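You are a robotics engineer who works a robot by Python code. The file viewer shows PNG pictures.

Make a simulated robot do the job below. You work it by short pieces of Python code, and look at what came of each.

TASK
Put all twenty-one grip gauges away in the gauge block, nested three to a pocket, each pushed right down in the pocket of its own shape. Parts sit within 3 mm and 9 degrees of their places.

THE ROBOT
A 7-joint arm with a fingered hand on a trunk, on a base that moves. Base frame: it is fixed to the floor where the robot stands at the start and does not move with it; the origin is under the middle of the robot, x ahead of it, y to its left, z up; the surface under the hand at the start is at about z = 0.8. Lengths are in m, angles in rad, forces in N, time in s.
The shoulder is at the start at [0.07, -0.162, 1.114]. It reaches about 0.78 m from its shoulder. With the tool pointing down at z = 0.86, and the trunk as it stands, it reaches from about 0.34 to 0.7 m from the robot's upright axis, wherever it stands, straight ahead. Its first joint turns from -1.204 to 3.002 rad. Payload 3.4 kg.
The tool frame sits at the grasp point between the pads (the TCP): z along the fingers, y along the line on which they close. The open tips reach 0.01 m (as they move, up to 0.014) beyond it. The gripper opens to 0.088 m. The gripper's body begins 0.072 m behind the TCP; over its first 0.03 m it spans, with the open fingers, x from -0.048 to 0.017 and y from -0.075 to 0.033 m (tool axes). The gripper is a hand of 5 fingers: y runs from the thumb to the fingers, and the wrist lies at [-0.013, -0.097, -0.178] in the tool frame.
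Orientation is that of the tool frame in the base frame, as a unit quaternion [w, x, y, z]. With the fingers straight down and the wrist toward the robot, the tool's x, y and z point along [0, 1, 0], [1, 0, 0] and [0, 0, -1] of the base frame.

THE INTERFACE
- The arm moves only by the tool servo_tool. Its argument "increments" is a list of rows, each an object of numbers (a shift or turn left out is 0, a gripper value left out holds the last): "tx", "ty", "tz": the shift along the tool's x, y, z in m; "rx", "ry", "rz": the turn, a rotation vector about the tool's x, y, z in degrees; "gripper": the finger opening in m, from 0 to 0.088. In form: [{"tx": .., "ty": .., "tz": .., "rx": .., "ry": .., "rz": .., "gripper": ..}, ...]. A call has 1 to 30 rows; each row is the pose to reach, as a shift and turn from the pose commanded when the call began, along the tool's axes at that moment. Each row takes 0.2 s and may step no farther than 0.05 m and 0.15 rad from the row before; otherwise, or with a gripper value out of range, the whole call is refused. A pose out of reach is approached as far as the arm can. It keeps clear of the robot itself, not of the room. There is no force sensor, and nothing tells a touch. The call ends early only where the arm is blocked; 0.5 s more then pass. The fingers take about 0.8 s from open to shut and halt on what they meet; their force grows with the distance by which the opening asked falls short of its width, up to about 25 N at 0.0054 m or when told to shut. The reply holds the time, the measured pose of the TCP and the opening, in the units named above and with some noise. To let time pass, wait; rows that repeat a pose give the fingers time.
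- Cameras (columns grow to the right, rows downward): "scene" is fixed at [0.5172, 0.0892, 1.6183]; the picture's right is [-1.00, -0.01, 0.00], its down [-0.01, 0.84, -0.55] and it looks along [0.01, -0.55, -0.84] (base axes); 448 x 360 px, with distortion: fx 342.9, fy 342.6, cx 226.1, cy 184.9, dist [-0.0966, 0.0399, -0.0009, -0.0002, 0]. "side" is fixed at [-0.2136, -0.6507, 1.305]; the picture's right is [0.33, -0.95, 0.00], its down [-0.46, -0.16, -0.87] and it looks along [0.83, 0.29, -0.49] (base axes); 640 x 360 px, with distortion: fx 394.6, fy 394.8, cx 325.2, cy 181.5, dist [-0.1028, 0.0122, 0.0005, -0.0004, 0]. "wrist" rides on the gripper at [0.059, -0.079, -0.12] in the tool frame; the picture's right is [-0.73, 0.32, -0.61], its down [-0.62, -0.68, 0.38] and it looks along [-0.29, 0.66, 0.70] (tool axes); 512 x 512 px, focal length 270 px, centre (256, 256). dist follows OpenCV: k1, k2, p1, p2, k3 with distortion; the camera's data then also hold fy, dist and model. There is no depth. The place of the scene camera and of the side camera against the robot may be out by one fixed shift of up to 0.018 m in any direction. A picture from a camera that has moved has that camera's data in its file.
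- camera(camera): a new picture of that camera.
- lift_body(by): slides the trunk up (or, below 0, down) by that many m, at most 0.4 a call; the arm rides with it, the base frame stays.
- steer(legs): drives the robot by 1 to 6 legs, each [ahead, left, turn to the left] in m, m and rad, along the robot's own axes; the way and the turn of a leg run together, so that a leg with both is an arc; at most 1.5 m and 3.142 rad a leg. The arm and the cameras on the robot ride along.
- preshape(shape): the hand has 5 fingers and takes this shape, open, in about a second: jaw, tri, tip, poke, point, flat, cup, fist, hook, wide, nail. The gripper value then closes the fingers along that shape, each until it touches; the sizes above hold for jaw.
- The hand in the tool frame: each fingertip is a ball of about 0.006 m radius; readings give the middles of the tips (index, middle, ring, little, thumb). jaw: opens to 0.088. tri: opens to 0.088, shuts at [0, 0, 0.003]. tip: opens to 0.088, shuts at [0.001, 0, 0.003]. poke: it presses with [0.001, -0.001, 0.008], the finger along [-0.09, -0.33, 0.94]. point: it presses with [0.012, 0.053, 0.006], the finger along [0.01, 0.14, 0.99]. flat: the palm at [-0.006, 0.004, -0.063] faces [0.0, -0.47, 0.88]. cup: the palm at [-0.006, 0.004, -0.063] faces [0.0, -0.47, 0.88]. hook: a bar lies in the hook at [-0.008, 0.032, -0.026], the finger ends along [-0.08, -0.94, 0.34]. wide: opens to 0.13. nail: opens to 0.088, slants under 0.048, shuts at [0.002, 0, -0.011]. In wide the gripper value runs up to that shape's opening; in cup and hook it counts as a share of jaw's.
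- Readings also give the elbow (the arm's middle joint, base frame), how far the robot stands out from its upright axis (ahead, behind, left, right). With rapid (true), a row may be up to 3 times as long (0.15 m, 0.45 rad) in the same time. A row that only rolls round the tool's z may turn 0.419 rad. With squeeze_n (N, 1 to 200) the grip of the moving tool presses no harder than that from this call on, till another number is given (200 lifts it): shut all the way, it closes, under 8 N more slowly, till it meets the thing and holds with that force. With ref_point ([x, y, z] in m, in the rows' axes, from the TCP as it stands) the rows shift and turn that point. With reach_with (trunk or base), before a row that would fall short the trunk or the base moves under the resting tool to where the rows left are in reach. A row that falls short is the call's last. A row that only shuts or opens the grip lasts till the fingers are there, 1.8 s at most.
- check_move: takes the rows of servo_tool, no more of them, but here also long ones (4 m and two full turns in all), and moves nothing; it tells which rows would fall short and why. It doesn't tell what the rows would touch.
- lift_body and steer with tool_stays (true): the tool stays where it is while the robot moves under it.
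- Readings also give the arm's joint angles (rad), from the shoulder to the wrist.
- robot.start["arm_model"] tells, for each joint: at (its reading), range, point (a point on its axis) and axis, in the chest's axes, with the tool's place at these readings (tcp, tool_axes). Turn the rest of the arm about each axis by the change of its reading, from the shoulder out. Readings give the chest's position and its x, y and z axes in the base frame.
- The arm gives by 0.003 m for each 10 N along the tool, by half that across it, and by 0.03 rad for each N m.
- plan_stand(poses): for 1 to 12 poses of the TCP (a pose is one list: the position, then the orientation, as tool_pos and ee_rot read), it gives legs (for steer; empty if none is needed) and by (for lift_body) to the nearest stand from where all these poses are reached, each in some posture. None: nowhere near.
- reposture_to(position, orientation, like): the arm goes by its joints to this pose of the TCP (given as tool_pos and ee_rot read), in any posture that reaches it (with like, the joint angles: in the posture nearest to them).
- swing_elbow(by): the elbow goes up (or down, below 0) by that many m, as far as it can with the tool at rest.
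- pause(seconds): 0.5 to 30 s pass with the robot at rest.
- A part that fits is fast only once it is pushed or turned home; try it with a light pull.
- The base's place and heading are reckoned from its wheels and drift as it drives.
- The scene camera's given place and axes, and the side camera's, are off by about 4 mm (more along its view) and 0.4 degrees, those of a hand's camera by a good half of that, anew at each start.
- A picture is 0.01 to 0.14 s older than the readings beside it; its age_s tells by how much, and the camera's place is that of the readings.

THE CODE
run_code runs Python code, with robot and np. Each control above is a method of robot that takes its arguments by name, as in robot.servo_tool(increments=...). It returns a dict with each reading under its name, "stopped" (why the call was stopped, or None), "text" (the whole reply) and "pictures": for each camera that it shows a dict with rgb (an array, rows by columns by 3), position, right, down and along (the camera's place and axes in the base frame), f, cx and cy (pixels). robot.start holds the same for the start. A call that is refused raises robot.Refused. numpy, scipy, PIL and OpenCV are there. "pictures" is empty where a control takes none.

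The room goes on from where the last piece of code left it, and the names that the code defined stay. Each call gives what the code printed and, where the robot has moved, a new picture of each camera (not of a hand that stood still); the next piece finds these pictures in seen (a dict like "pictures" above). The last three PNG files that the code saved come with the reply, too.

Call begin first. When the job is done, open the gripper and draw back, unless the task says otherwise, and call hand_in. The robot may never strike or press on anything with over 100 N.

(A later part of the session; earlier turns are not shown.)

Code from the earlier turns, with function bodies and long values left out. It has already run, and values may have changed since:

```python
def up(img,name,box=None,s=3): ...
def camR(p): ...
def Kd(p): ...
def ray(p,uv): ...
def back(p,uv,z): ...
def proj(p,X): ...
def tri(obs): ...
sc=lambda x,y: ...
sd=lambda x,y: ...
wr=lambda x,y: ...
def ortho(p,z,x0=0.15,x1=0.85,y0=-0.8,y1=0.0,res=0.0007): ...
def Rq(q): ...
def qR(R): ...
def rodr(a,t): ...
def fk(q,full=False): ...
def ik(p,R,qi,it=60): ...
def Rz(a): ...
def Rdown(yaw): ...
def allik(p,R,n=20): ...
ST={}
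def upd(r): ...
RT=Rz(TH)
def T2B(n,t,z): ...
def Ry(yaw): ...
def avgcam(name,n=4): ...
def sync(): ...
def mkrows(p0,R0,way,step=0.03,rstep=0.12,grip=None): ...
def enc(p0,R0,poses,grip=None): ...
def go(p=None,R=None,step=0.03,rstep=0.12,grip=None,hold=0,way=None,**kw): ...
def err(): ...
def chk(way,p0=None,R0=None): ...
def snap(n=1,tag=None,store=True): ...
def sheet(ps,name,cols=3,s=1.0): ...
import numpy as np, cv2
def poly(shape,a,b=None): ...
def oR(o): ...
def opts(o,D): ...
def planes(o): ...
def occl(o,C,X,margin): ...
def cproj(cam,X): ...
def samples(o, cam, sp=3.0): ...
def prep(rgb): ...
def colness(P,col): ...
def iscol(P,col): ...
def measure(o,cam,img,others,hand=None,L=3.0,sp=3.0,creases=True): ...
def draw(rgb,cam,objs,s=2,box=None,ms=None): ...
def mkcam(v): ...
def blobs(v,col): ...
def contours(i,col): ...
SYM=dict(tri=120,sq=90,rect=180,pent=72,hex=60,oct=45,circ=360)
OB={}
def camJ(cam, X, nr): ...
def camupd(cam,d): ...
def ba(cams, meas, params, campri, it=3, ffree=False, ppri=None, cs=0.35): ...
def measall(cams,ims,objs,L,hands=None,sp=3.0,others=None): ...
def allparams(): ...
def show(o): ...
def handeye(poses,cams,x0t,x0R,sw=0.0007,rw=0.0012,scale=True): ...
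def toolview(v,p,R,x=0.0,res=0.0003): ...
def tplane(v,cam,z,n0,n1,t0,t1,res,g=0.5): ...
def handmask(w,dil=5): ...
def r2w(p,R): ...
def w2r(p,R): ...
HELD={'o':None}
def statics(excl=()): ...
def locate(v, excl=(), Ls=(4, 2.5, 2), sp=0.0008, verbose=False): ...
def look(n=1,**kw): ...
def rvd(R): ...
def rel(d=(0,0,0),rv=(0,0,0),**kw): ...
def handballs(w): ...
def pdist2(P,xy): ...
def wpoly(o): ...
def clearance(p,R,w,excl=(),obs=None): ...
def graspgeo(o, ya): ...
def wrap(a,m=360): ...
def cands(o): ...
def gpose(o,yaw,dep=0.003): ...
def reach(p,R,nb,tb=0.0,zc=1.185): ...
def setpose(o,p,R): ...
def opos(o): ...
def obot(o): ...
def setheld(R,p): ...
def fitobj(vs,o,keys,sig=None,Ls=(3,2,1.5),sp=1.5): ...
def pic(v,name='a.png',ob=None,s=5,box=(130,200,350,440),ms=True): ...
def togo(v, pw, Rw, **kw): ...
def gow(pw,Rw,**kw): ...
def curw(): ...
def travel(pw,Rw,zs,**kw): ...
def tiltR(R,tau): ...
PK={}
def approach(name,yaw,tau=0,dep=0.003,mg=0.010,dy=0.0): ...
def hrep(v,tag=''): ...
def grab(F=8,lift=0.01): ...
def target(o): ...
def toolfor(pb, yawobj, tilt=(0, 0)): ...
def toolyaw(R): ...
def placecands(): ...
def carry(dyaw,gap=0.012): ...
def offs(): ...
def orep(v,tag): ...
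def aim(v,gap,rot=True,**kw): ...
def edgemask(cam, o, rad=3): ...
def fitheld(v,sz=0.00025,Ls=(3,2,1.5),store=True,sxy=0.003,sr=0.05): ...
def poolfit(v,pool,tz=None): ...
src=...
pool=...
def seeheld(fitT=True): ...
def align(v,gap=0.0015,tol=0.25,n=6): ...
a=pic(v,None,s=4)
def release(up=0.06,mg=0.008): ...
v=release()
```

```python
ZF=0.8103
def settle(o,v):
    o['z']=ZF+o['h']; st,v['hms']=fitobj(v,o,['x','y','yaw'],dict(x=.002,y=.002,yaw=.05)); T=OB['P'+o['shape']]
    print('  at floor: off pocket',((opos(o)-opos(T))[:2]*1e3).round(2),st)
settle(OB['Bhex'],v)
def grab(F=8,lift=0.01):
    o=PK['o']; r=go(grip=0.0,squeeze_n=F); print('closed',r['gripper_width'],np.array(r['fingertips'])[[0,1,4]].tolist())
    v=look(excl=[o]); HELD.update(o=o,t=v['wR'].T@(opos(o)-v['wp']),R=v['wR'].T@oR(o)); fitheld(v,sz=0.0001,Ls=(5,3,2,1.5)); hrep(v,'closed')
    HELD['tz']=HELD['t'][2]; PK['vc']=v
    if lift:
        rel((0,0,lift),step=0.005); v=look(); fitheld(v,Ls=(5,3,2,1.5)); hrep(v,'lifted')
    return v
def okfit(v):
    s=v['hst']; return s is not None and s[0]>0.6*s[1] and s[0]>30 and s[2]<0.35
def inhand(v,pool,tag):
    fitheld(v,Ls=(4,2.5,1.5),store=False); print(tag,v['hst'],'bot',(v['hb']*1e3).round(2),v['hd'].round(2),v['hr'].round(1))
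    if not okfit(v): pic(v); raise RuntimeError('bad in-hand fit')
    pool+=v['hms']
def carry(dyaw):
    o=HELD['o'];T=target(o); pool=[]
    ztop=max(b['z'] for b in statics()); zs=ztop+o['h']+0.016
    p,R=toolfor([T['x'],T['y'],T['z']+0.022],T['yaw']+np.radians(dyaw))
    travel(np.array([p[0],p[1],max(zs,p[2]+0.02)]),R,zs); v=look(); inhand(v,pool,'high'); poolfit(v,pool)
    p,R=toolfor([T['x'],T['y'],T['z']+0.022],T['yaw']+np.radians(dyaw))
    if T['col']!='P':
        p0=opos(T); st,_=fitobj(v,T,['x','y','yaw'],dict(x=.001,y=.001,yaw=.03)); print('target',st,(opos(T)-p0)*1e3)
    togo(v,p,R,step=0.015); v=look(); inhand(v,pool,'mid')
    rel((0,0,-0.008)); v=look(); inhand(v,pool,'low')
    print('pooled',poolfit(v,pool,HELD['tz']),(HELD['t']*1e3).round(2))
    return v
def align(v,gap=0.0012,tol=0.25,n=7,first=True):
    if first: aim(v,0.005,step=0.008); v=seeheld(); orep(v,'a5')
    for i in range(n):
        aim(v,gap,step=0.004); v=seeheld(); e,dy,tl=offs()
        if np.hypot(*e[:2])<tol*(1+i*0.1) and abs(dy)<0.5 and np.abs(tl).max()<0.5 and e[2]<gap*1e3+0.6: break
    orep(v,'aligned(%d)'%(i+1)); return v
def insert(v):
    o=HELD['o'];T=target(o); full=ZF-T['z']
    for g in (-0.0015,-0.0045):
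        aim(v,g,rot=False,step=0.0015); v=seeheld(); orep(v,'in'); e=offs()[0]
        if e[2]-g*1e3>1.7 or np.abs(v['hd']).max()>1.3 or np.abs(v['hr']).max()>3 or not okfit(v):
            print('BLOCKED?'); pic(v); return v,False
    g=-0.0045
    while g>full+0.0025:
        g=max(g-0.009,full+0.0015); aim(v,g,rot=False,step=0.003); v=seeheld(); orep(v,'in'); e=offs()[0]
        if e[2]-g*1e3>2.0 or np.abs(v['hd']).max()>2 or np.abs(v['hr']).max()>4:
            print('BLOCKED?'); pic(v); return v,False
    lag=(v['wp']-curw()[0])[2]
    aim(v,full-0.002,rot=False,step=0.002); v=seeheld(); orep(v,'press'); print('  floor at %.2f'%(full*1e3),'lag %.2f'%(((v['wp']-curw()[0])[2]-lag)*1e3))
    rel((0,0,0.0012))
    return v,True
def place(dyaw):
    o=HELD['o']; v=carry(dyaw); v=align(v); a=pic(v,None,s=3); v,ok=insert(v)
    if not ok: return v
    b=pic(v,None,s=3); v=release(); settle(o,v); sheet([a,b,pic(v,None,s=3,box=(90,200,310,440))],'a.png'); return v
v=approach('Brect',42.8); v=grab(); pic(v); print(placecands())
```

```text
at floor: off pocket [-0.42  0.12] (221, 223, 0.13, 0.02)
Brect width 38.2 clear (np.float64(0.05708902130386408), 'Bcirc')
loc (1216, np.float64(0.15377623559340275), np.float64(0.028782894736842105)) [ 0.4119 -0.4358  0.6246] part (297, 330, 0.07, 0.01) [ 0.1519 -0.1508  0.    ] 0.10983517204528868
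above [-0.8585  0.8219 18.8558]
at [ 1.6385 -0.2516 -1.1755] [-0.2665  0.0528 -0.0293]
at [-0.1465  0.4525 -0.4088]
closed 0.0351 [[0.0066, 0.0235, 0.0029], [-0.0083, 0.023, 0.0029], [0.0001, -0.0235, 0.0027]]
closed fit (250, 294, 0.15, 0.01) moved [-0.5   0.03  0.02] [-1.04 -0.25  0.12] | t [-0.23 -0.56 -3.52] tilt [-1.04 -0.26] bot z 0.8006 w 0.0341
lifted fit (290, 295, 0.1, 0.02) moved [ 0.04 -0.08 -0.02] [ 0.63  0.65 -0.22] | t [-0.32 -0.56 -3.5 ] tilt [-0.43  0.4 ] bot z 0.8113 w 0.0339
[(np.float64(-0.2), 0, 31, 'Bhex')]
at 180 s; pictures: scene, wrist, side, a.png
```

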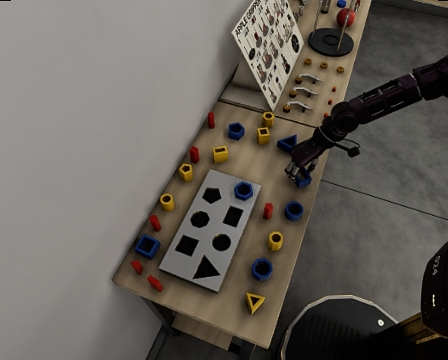

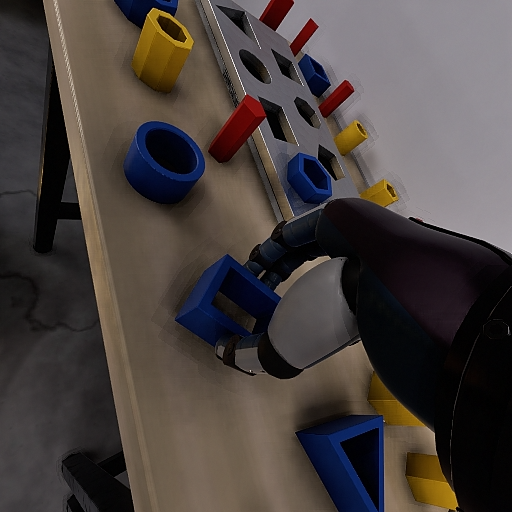

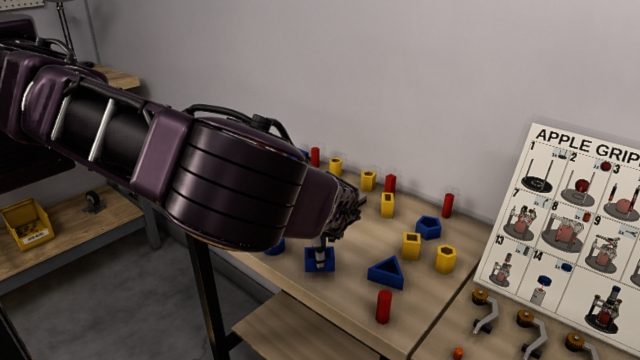

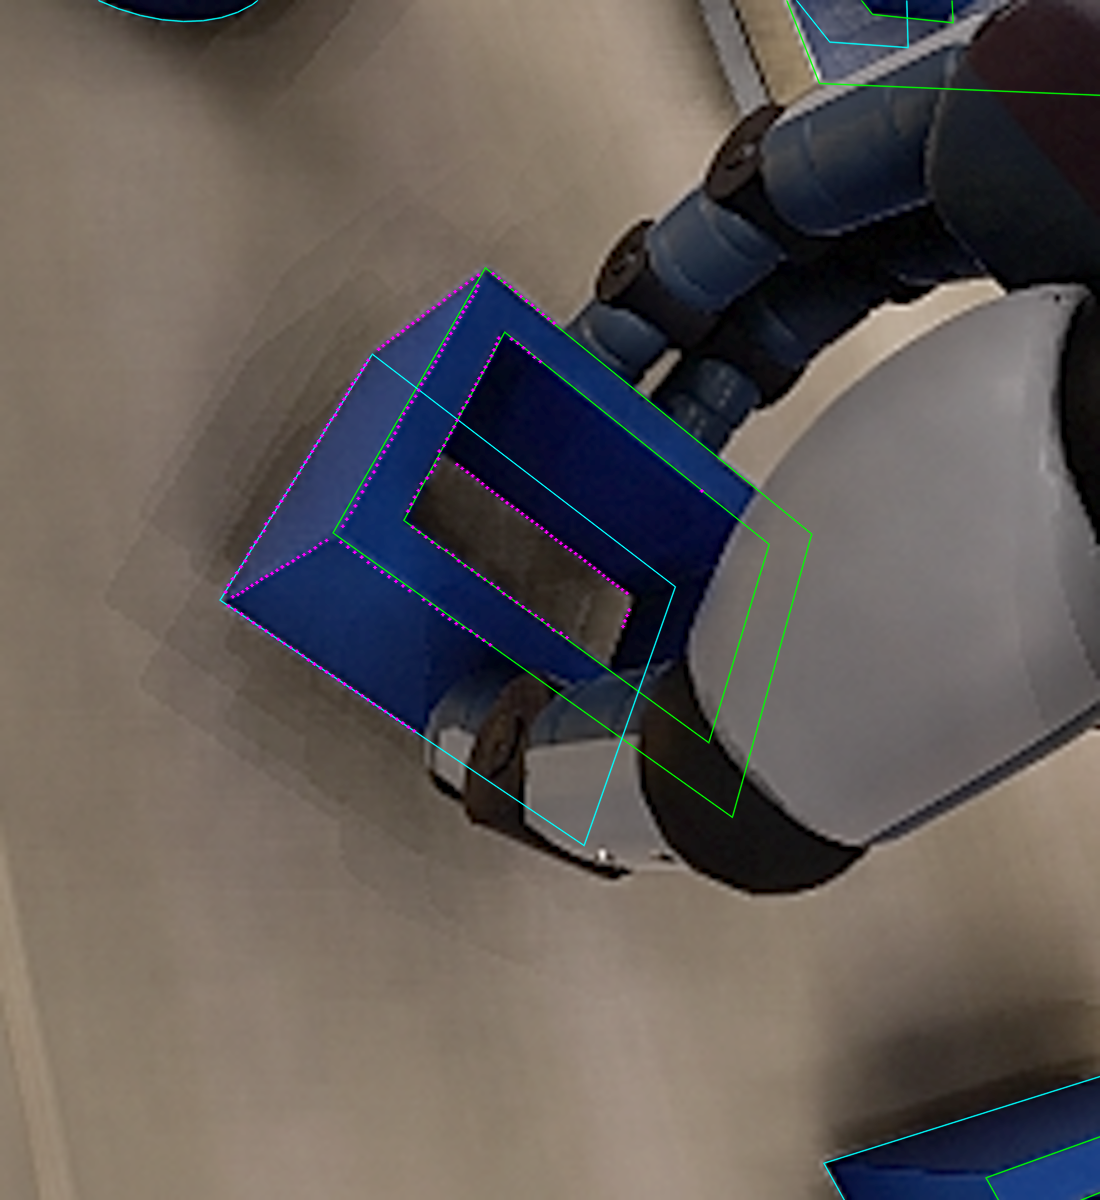

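```python
v=place(0); print(ST['q'],ST['r']['elbow'])
```

```text
high (260, 293, 0.06, 0.08) bot [-0.51 -1.01 23.97] [-0.12  0.    0.01] [0.2 0.  0. ]
mid (234, 290, 0.12, 0.02) bot [-0.52 -1.18 24.  ] [ 0.46 -0.19 -0.03] [0.5 1.3 0. ]
low (208, 263, 0.04, 0.09) bot [-0.52 -0.96 24.05] [-0.05  0.02 -0.07] [-0.1 -0.2 -0. ]
pooled ((702, np.float64(0.06885327331497532), np.float64(0.1168091168091168)), array([-0.5134, -0.9923, 24.0165])) [-0.37 -0.65 -3.46]
a5 off [1.34 0.14 4.38] yaw -0.31 tilt [-0.22 -0.29] fit (187, 246, 0.06, 0.01) inhand [-0.03 -0.02 -0.1 ] [-0.1 -0.2 -0. ] loc 726 0.11
aligned(3) off [0.04 0.06 0.73] yaw -0.32 tilt [-0.02 -0.22] fit (158, 173, 0.06, 0.1) inhand [-0.08  0.02 -0.04] [ 0.  -0.1 -0. ] loc 740 0.12
in off [-0.1  -0.66 -1.14] yaw -0.33 tilt [-0.02 -0.21] fit (161, 174, 0.06, 0.1) inhand [-0.07  0.03 -0.05] [ 0.  -0.1 -0.1] loc 732 0.13
in off [ 0.59  0.44 -4.03] yaw -0.32 tilt [-0.02 -0.22] fit (156, 163, 0.08, 0.1) inhand [-0.08  0.04 -0.06] [-0.2  0.1  0. ] loc 721 0.14
in off [-0.65  0.41 -9.95] yaw -0.35 tilt [0.   0.18] fit (153, 156, 0.08, 0.05) inhand [-0.   -0.03  0.03] [-0.4 -0.1  0.3] loc 718 0.11
press off [ -0.66   0.43 -12.17] yaw -0.37 tilt [-0.02  0.1 ] fit (151, 153, 0.08, 0.02) inhand [ 0.27 -0.45  0.28] [-0.  -0.2  0.4] loc 715 0.12
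  floor at -11.58 lag 1.41
seated Brect (241, 242, 0.09, 0.01) off [-0.54  0.14 16.08] bottom 0.8105 yaw 0.13
  at floor: off pocket [-0.49  0.07] (240, 242, 0.1, 0.01)
[ 1.227  0.798 -1.532  1.927  0.642 -1.229  1.299] [0.2016, -0.4643, 1.1057]
at 200 s; pictures: scene, wrist, side, a.png
```

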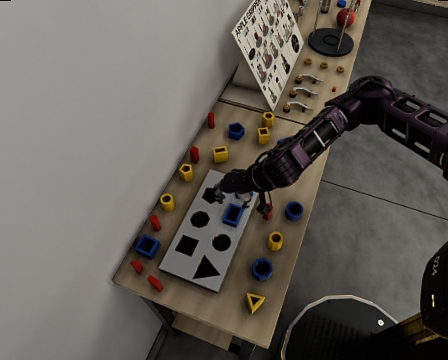

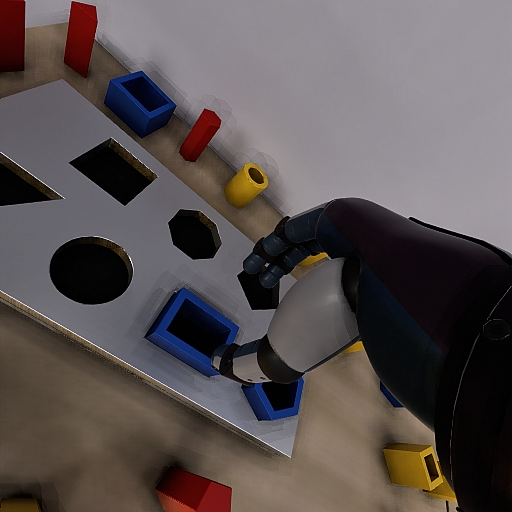

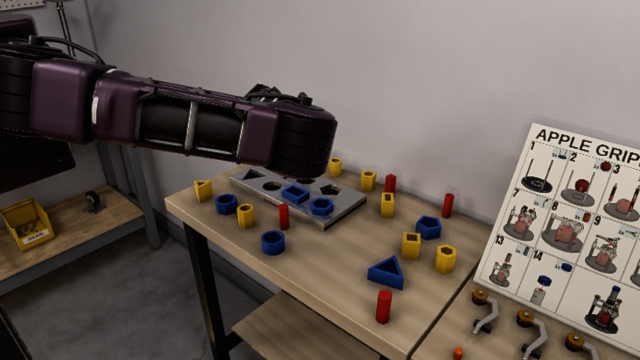

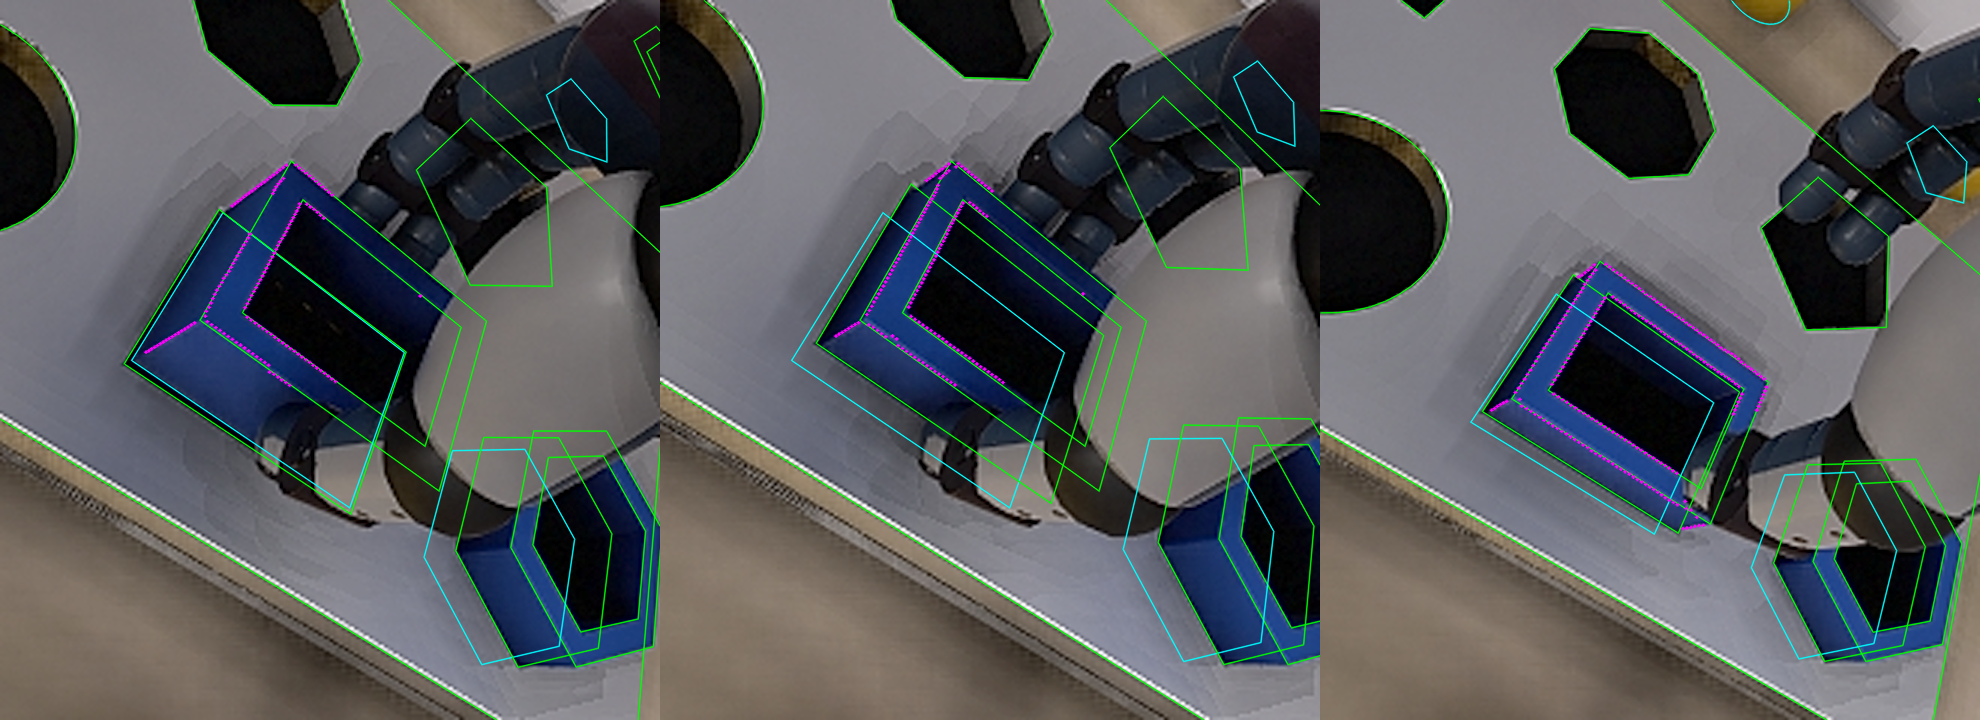

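```python
def best(pref=20):
    c=placecands(); print([(float(a),b,c_,d) for a,b,c_,d in c] if len(c)<8 else '')
    c=[x for x in c if x[2]>=3]; return min(c,key=lambda x:abs(x[0]-pref))[1]
v=approach('Bcirc',62); v=grab(); v=place(best(25)); print(ST['q'],ST['r']['elbow'])
```

```text
Bcirc width 45.3 clear (np.float64(0.017293918993313725), 'Rpent')
loc (537, np.float64(0.12377880879938347), np.float64(0.035381750465549346)) [0.3956 0.0047 0.126 ] part (116, 128, 0.23, 0.03) [-0.0357  0.0088  0.    ] 0.0
above [-0.4434  1.2224 16.3247]
at [ 0.1638 -0.7487 -0.6357] [-0.1676  0.2856 -0.3824]
at [ 0.2156  0.1722 -0.1976]
closed 0.0401 [[0.0083, 0.0254, 0.0031], [-0.0065, 0.0258, 0.0032], [0.0001, -0.0271, 0.002]]
closed fit (67, 84, 0.09, 0.13) moved [ 0.23  0.35 -0.01] [-0.35 -0.85 -0.  ] | t [ 0.18  0.48 -3.35] tilt [-0.35 -0.85] bot z 0.8005 w 0.0401
lifted fit (79, 85, 0.12, 0.09) moved [-0.01  0.09 -0.08] [-0.04 -0.24  0.  ] | t [ 0.25  0.53 -3.27] tilt [-0.44 -1.13] bot z 0.8108 w 0.0401

high (74, 76, 0.09, 0.14) bot [-0.26  0.56 24.12] [-0.03 -0.31  0.08] [ 0.7 -0.  -0. ]
mid (72, 80, 0.1, 0.14) bot [-0.72  0.43 24.06] [-0.01 -0.78  0.05] [0.6 0.1 0. ]
low (67, 79, 0.09, 0.16) bot [-0.71  0.37 24.16] [-0.01 -0.72 -0.04] [0.5 0.2 0. ]
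pooled ((213, np.float64(0.21848683095934257), np.float64(0.15492957746478872)), array([-0.6581,  0.4449, 24.1358])) [-0.68  0.29 -3.35]
a5 off [0.55 0.01 4.88] yaw 0.00 tilt [-0.21  0.01] fit (60, 73, 0.1, 0.12) inhand [ 0.07  0.19 -0.09] [ 0.2  0.1 -0. ] loc 674 0.11
aligned(7) off [0.22 0.69 0.97] yaw 0.00 tilt [0.08 0.12] fit (47, 48, 0.1, 0.11) inhand [-0.1   0.55 -0.19] [-0.2  0.2  0. ] loc 647 0.12
in off [-0.36 -0.52 -0.64] yaw 0.00 tilt [0.09 0.13] fit (38, 40, 0.11, 0.05) inhand [-0.01  0.4  -0.16] [-0.4  0.2  0. ] loc 659 0.14
in off [ 0.74 -0.63 -4.23] yaw 0.00 tilt [0.1  0.13] fit (37, 39, 0.11, 0.0) inhand [-0.01  0.38 -0.17] [-0.3  0.3  0. ] loc 666 0.14
in off [-0.32  0.43 -9.91] yaw 0.00 tilt [0.08 0.12] fit (35, 36, 0.22, 0.06) inhand [-0.08  0.41 -0.21] [-0.4  0.3  0. ] loc 650 0.13
press off [ -0.18   0.32 -12.  ] yaw 0.00 tilt [ 0.11 -0.11] fit (33, 35, 0.15, 0.0) inhand [ 0.01  0.13 -0.06] [-0.1  0.1  0. ] loc 651 0.13
  floor at -11.58 lag 1.58
seated Bcirc (98, 99, 0.18, 0.0) off [-0.6   0.5  16.28] bottom 0.8107 yaw -30.10
  at floor: off pocket [-0.45  0.41] (98, 99, 0.12, 0.0)
[ 1.309  0.675 -1.609  1.806  0.89  -0.922  0.77 ] [0.2345, -0.4439, 1.1163]
at 235 s; pictures: scene, wrist, side, a.png
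```

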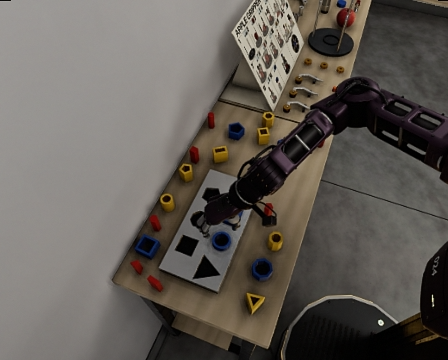

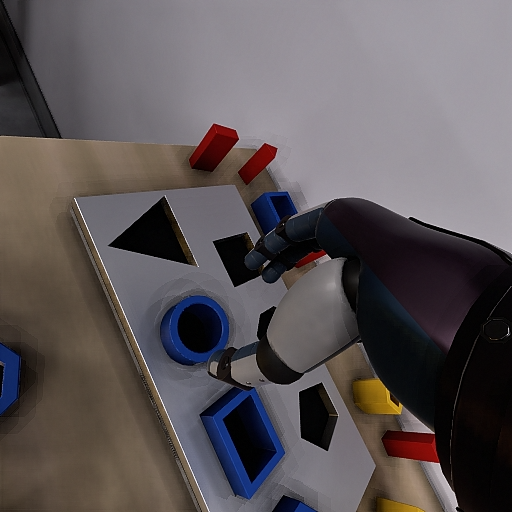

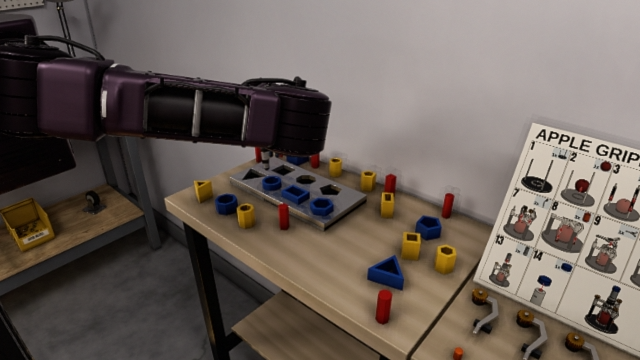

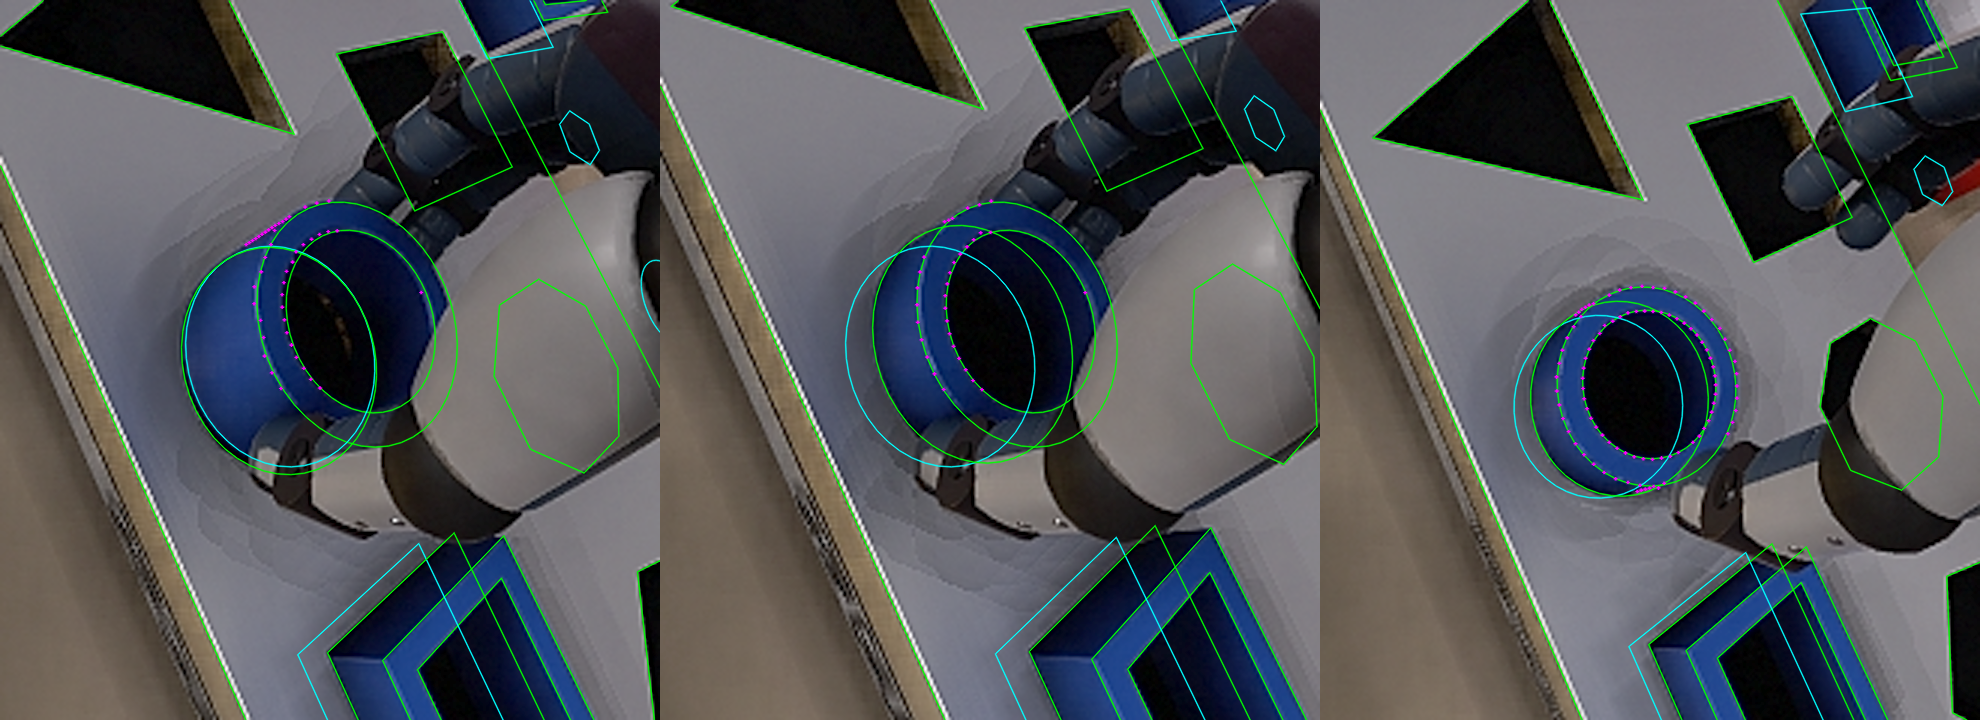

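```python
def aim(v,gap,rot=True,gain=1.0,**kw):
    o=HELD['o'];T=target(o)
    yo=o['yaw']-np.radians(offs()[1]); b=obot(o)
    tg=np.array([T['x'],T['y'],T['z']+gap]); tg[:2]=b[:2]+gain*(tg[:2]-b[:2])
    p,R=toolfor(tg,yo)
    if not rot: R=v['wR']; p=v['wp']+tg-b
    togo(v,p,R,**kw)
def align(v,gap=0.0012,tol=0.25,n=10,first=True):
    if first: aim(v,0.005,step=0.008); v=seeheld(); orep(v,'a5')
    log=[]
    for i in range(n):
        e,dy,tl=offs()
        aim(v,gap,step=0.004,gain=0.65 if np.hypot(*e[:2])<1.5 else 0.85,rot=abs(dy)>0.4 or np.abs(tl).max()>0.4); v=seeheld(); e,dy,tl=offs(); log.append(e.round(1).tolist())
        if np.hypot(*e[:2])<tol*(1+i*0.1) and abs(dy)<0.5 and np.abs(tl).max()<0.5 and e[2]<gap*1e3+0.6: break
    print(log); orep(v,'aligned(%d)'%(i+1)); return v
def insert(v):
    o=HELD['o'];T=target(o); full=ZF-T['z']
    for g in (-0.0015,-0.0045):
        aim(v,g,rot=False,gain=0.6,step=0.0015); v=seeheld(); orep(v,'in'); e=offs()[0]
        if e[2]-g*1e3>1.7 or np.abs(v['hd']).max()>1.3 or np.abs(v['hr']).max()>3 or v['hst'] is None:
            print('BLOCKED?'); pic(v); return v,False
    return deeper(v,-0.0045)
def deeper(v,g):
    o=HELD['o'];T=target(o); full=ZF-T['z']
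    while g>full+0.0025:
        g=max(g-0.009,full+0.0015); aim(v,g,rot=False,gain=0.6,step=0.003); v=seeheld(); orep(v,'in'); e=offs()[0]
        if e[2]-g*1e3>2.0 or np.abs(v['hd']).max()>2 or np.abs(v['hr']).max()>4:
            print('BLOCKED?'); pic(v); return v,False
    lag=(v['wp']-curw()[0])[2]
    aim(v,full-0.002,rot=False,gain=0.6,step=0.002); v=seeheld(); orep(v,'press'); print('  floor at %.2f'%(full*1e3),'lag %.2f'%(((v['wp']-curw()[0])[2]-lag)*1e3))
    rel((0,0,0.0012))
    return v,True
v=approach('Boct',26); v=grab(); v=place(best(20)); print(ST['q'],ST['r']['elbow'])
```

```text
Boct width 47.0 clear (np.float64(0.027680171969971336), 'K')
loc (703, np.float64(0.10436355177855461), np.float64(0.032716927453769556)) [ 0.4136 -0.059   0.5191] part (234, 261, 0.15, 0.0) [0.056  0.0365 0.    ] 0.38810436678138316
above [-1.4997  0.5114 16.5464]
at [ 0.2836  0.7479 -0.1305] [-0.0465 -0.1269  0.0163]
at [ 0.4848 -0.3316 -0.4046]
closed 0.0419 [[0.0087, 0.0272, 0.0035], [-0.0078, 0.0272, 0.0023], [-0.0003, -0.0294, 0.0033]]
closed fit (220, 259, 0.15, 0.0) moved [-0.08  0.11 -0.01] [ 0.1  -0.29  0.46] | t [ 0.41 -0.51 -3.44] tilt [ 0.1  -0.29] bot z 0.8005 w 0.0416
lifted fit (220, 259, 0.18, 0.0) moved [ 0.09 -0.06 -0.07] [ 0.39 -0.02  0.07] | t [ 0.34 -0.42 -3.37] tilt [ 0.47 -0.31] bot z 0.8088 w 0.0418
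[(-90.8, 270, 32, 'Brect'), (-45.8, 315, 27, 'Bcirc'), (-0.8, 0, 22, 'Brect'), (44.2, 45, 29, 'Brect'), (89.2, 90, 43, 'Bcirc')]
high (216, 248, 0.13, 0.11) bot [ 1.2  -0.3  23.98] [0.31 0.45 0.13] [ 0.2  0.2 -1.2]
mid (215, 252, 0.14, 0.06) bot [ 0.96 -0.35 23.98] [-0.08 -0.17  0.01] [-0.1  0.1  0.6]
low (202, 255, 0.14, 0.02) bot [ 0.98 -0.32 23.96] [-0.09 -0.16  0.02] [-0.1  0.   0.6]
pooled ((633, np.float64(0.1745341255835122), np.float64(0.05687203791469194)), array([ 1.0345, -0.3179, 24.    ])) [ 0.73 -0.29 -3.48]
a5 off [-0.1   0.58  5.24] yaw 0.13 tilt [-0.23 -0.18] fit (205, 247, 0.13, 0.02) inhand [-0.67 -0.55 -0.01] [-1.4 -0.4  0.9] loc 791 0.18
[[0.4, 0.3, 1.3], [0.4, 0.3, 1.3], [0.4, 0.3, 1.3], [-0.1, -0.9, 1.5], [0.4, 0.1, 0.6], [-0.2, 0.9, 0.8], [0.4, -0.3, 2.1], [-0.4, 0.9, 0.9], [0.2, -0.3, 2.2], [0.6, -0.4, 0.3]]
aligned(10) off [ 0.61 -0.36  0.35] yaw 0.14 tilt [-0.2  -0.15] fit (151, 157, 0.11, 0.01) inhand [-0.36 -0.11  0.01] [-0.  -0.   0.1] loc 790 0.18
in off [-0.65  0.32 -2.37] yaw 0.16 tilt [-0.22 -0.22] fit (150, 151, 0.11, 0.0) inhand [-0.06 -0.18  0.16] [ 0.6 -0.3  0.2] loc 779 0.16
in off [-0.76  0.26 -2.97] yaw 0.15 tilt [-0.23 -0.22] fit (147, 150, 0.08, 0.0) inhand [ 0.01 -0.17  0.2 ] [ 0.7 -0.4  0.2] loc 773 0.16
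in off [  0.26  -0.3  -10.75] yaw 0.14 tilt [-0.21 -0.17] fit (138, 139, 0.08, 0.0) inhand [-0.14 -0.19  0.09] [ 0.6 -0.2  0.1] loc 780 0.16
press off [ -0.07  -0.21 -11.64] yaw 0.16 tilt [-0.22 -0.22] fit (134, 135, 0.08, 0.0) inhand [ 0.06 -0.27  0.26] [ 0.4 -0.1  0.1] loc 766 0.16
  floor at -11.58 lag 1.94
seated Boct (217, 223, 0.13, 0.01) off [-0.34 -0.04 17.18] bottom 0.8116 yaw 0.42
  at floor: off pocket [ 0.02 -0.65] (216, 220, 0.18, 0.02)
[ 1.339  0.555 -1.607  1.539  0.761 -1.114  1.197] [0.2683, -0.4247, 1.1212]
at 271 s; pictures: scene, wrist, side, a.png
```

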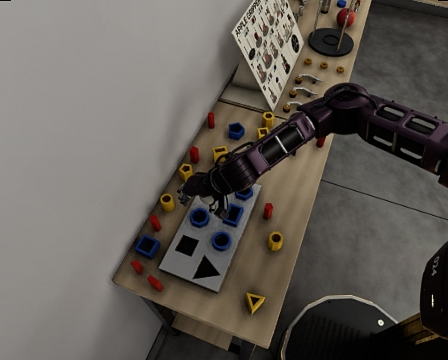

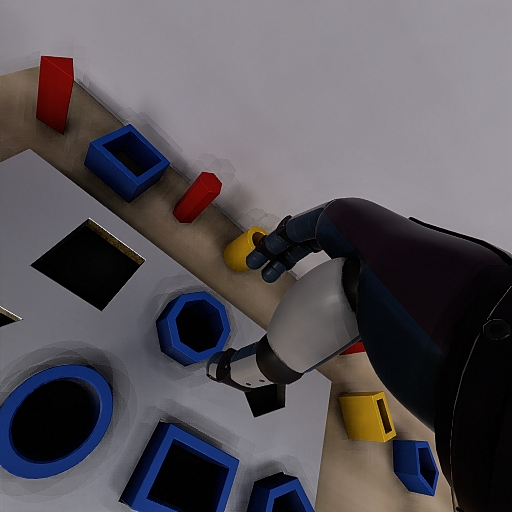

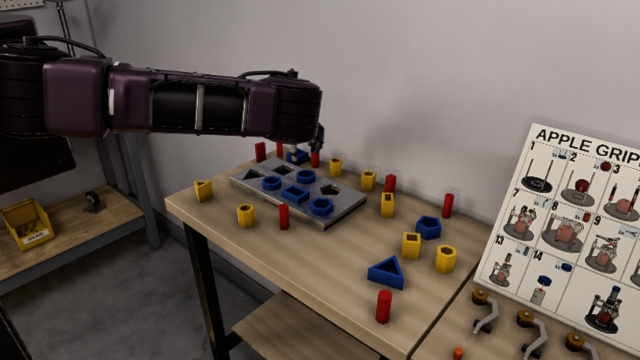

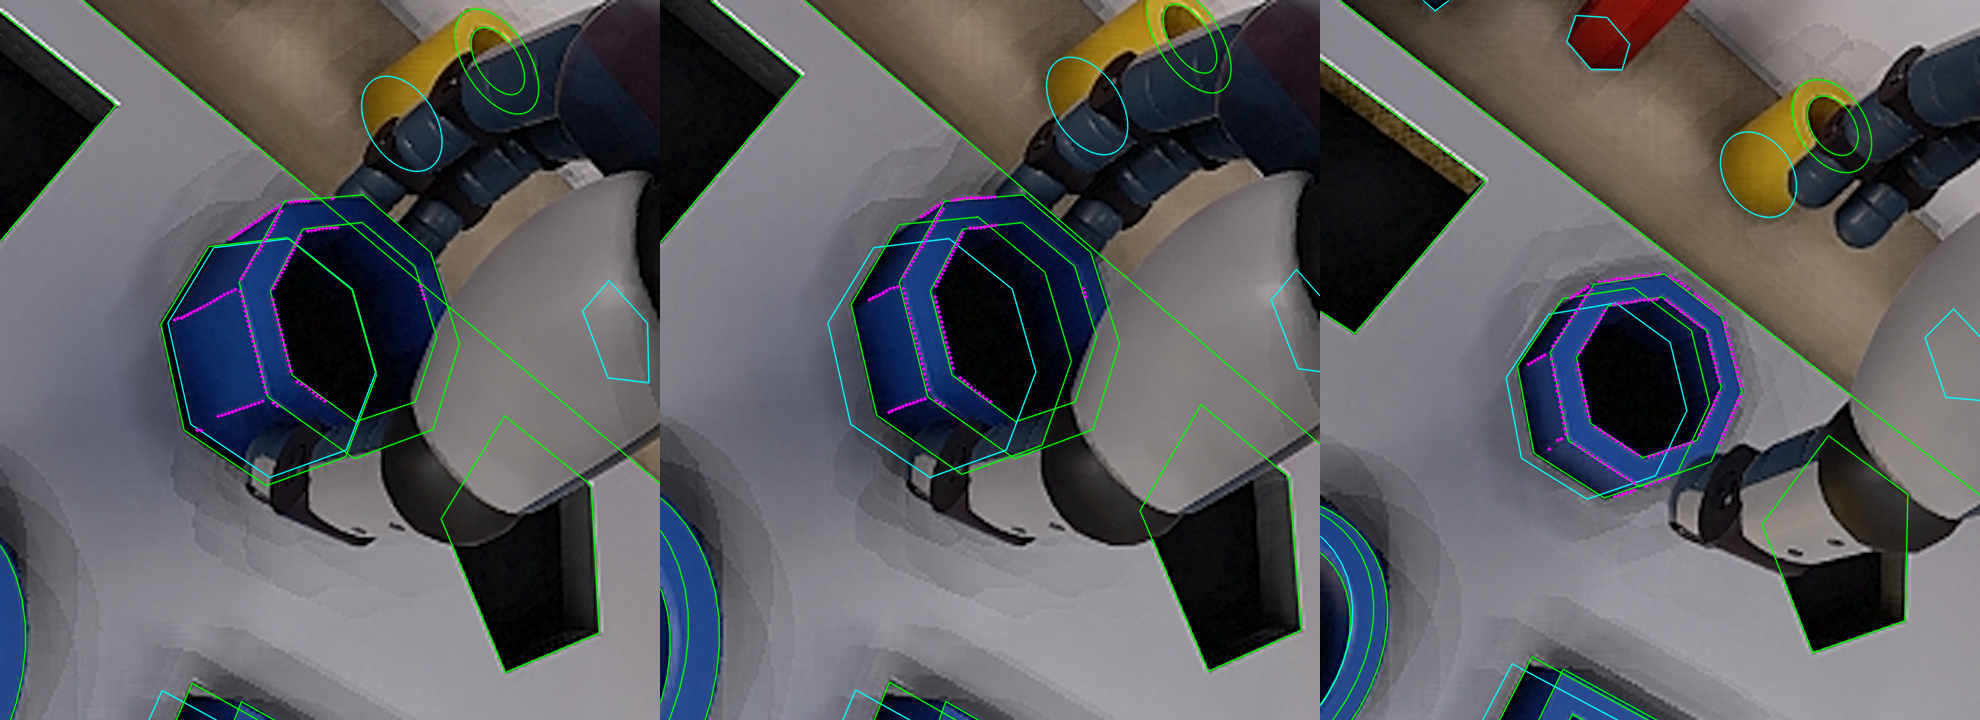

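```python
BI=[]
def notebias(v): BI.append(v['wp']-curw()[0]); return v
def aimm(v,gap,rot=False,**kw):
    o=HELD['o'];T=target(o); b=obot(o); tg=np.array([T['x'],T['y'],T['z']+gap])
    p,R=toolfor(tg,o['yaw']-np.radians(offs()[1]))
    if not rot: R=v['wR']; p=v['wp']+tg-b
    bias=np.mean(BI[-7:],0)
    rel(p-bias-curw()[0],rvd(R@v['wR'].T),**kw)
def align(v,gaps=(0.009,0.006,0.004,0.0028,0.0015)):
    BI.clear(); notebias(v); log=[]
    for i,g in enumerate(gaps):
        e,dy,tl=offs(); rot=abs(dy)>0.35 or np.abs(tl).max()>0.35
        aimm(v,g,rot=rot,step=0.005); v=notebias(seeheld()); log.append(offs()[0].round(1).tolist())
    print(log); orep(v,'aligned'); return v
def insert(v):
    o=HELD['o'];T=target(o); full=ZF-T['z']
    for g in (-0.0015,-0.0045):
        aimm(v,g,step=0.0015); v=seeheld(); orep(v,'in'); e=offs()[0]
        if e[2]-g*1e3>1.7 or np.abs(v['hd']).max()>1.3 or np.abs(v['hr']).max()>3 or v['hst'] is None:
            print('BLOCKED?'); pic(v); return v,False
    return deeper(v,-0.0045)
def deeper(v,g):
    o=HELD['o'];T=target(o); full=ZF-T['z']
    while g>full+0.0025:
        g=max(g-0.009,full+0.0015); aimm(v,g,step=0.003); v=seeheld(); orep(v,'in'); e=offs()[0]
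        if e[2]-g*1e3>2.0 or np.abs(v['hd']).max()>2 or np.abs(v['hr']).max()>4:
            print('BLOCKED?'); pic(v); return v,False
    aimm(v,full-0.002,step=0.002); v=seeheld(); orep(v,'press'); print('  floor at %.2f'%(full*1e3))
    rel((0,0,0.0012))
    return v,True
v=approach('Bpent',-15.5); a=pic(v,None,s=4); v=grab(); sheet([a,pic(v,None,s=4)],'a.png',2); print(placecands(),ST['q'],RT.T@ST['r']['elbow'])
```

```text
Bpent width 46.9 clear (np.float64(0.014298374365859259), 'Rcirc')
loc (420, np.float64(0.16311085733018493), np.float64(0.007142857142857143)) [ 0.7241 -0.1413  0.5345] part (294, 295, 0.08, 0.0) [-0.0524 -0.0128  0.    ] 0.28391788385733546
above [ 2.8869 -0.397  15.9033]
at [-0.8147  0.171   0.3577] [-0.1195 -0.0061  0.0796]
at [ 0.4647 -0.6735 -0.1692]
at [-0.2116  0.2584 -0.2656]
closed 0.0417 [[0.008, 0.0284, 0.0022], [-0.0061, 0.0262, 0.0033], [0.0003, -0.0283, 0.0026]]
closed fit (190, 254, 0.07, 0.01) moved [0.26 0.14 0.02] [-0.36 -0.33 -0.36] | t [ 0.19 -0.45 -3.39] tilt [-0.36 -0.33] bot z 0.8006 w 0.0415
lifted fit (211, 252, 0.09, 0.02) moved [-0.05  0.05  0.07] [-0.    0.1  -0.17] | t [ 0.2  -0.52 -3.46] tilt [-0.37 -0.21] bot z 0.8104 w 0.0415
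[(np.float64(-35.7), 288, 25, 'Brect'), (np.float64(36.3), 0, 24, 'Bhex')] [ 1.187  0.836 -1.504  0.82   1.286 -0.62   0.403] [ 0.342  -0.3727  1.1001]
at 283 s; pictures: scene, wrist, side, a.png
```

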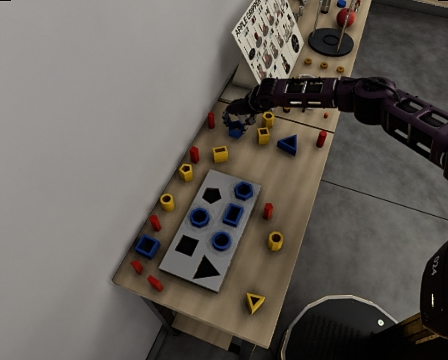

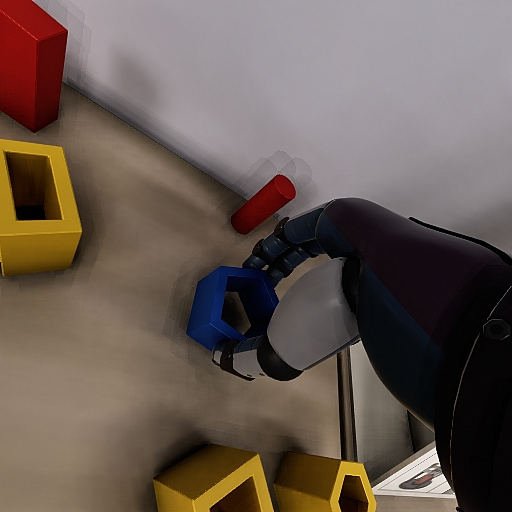

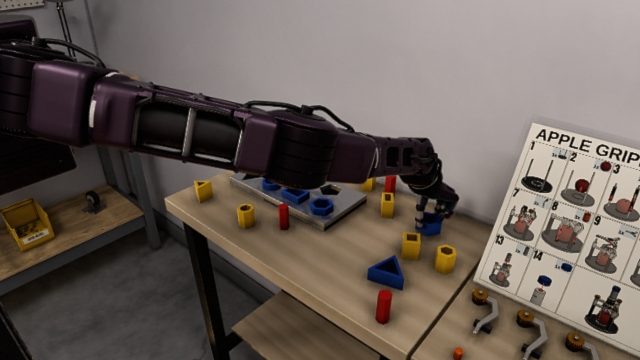

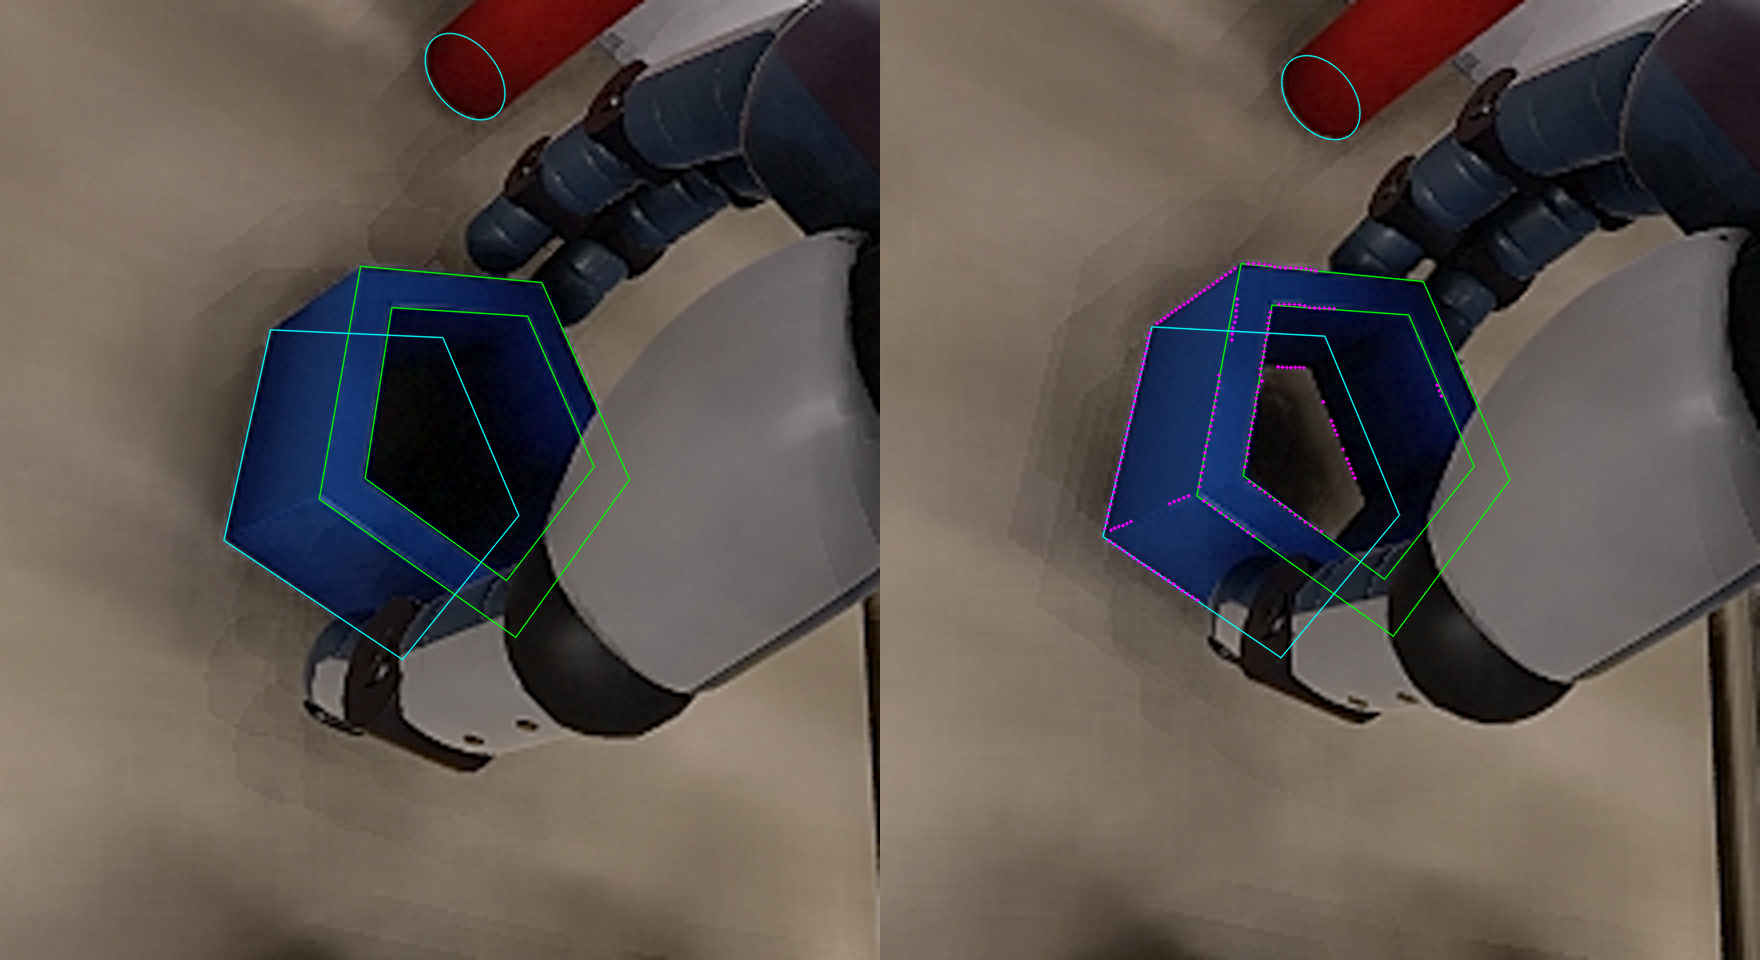

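```python
v=place(0); print(ST['q'],ST['r']['elbow'])
```

```text
high (232, 244, 0.12, 0.16) bot [ 0.02 -0.15 23.96] [0.05 0.1  0.06] [-0.   0.1  0.4]
mid (225, 244, 0.1, 0.16) bot [ 0.02 -0.12 24.03] [-0.05 -0.   -0.08] [-0.  -0.2 -0.2]
low (228, 246, 0.12, 0.16) bot [ 0.52 -0.23 23.97] [-0.02 -0.01 -0.02] [1.  0.4 0.8]
pooled ((685, np.float64(0.20934826089600628), np.float64(0.16058394160583941)), array([ 0.1291, -0.1494, 23.9769])) [ 0.28 -0.45 -3.5 ]
[[0.5, -0.3, 9.2], [-0.5, 0.2, 6.4], [0.1, -0.0, 4.5], [-0.5, -0.3, 3.4], [-1.0, -0.5, 1.4]]
aligned off [-1.   -0.5   1.43] yaw 0.28 tilt [0.11 0.31] fit (149, 189, 0.2, 0.03) inhand [-0.23 -0.   -0.14] [-0.9 -0.2  0.2] loc 1169 0.20
in off [-0.8   0.21 -0.92] yaw 0.27 tilt [0.12 0.32] fit (148, 148, 0.17, 0.09) inhand [-0.02 -0.1  -0.03] [-0.4  0.1  0.1] loc 1182 0.20
in off [-0.77  0.76 -4.76] yaw 0.29 tilt [0.1  0.26] fit (144, 146, 0.13, 0.02) inhand [-0.03  0.34 -0.08] [-1.3 -0.6 -0. ] loc 1183 0.20
in off [-0.75  0.48 -9.79] yaw 0.29 tilt [0.12 0.25] fit (138, 139, 0.13, 0.01) inhand [ 0.12  0.27 -0.02] [-0.9 -0.4  0.1] loc 1185 0.20
press off [ -0.57   0.44 -12.12] yaw 0.22 tilt [0.1  0.12] fit (135, 135, 0.14, 0.01) inhand [ 0.17 -0.15  0.21] [ 0.1 -0.4  0.1] loc 1169 0.21
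  floor at -11.58
seated Bpent (236, 236, 0.08, 0.0) off [-0.82  0.3  16.5 ] bottom 0.8109 yaw 0.15
  at floor: off pocket [-0.52  0.18] (236, 236, 0.1, 0.0)
[ 1.319  0.763 -1.541  1.347  1.461 -0.761 -0.051] [0.2129, -0.4627, 1.1255]
at 304 s; pictures: scene, wrist, side, a.png
```

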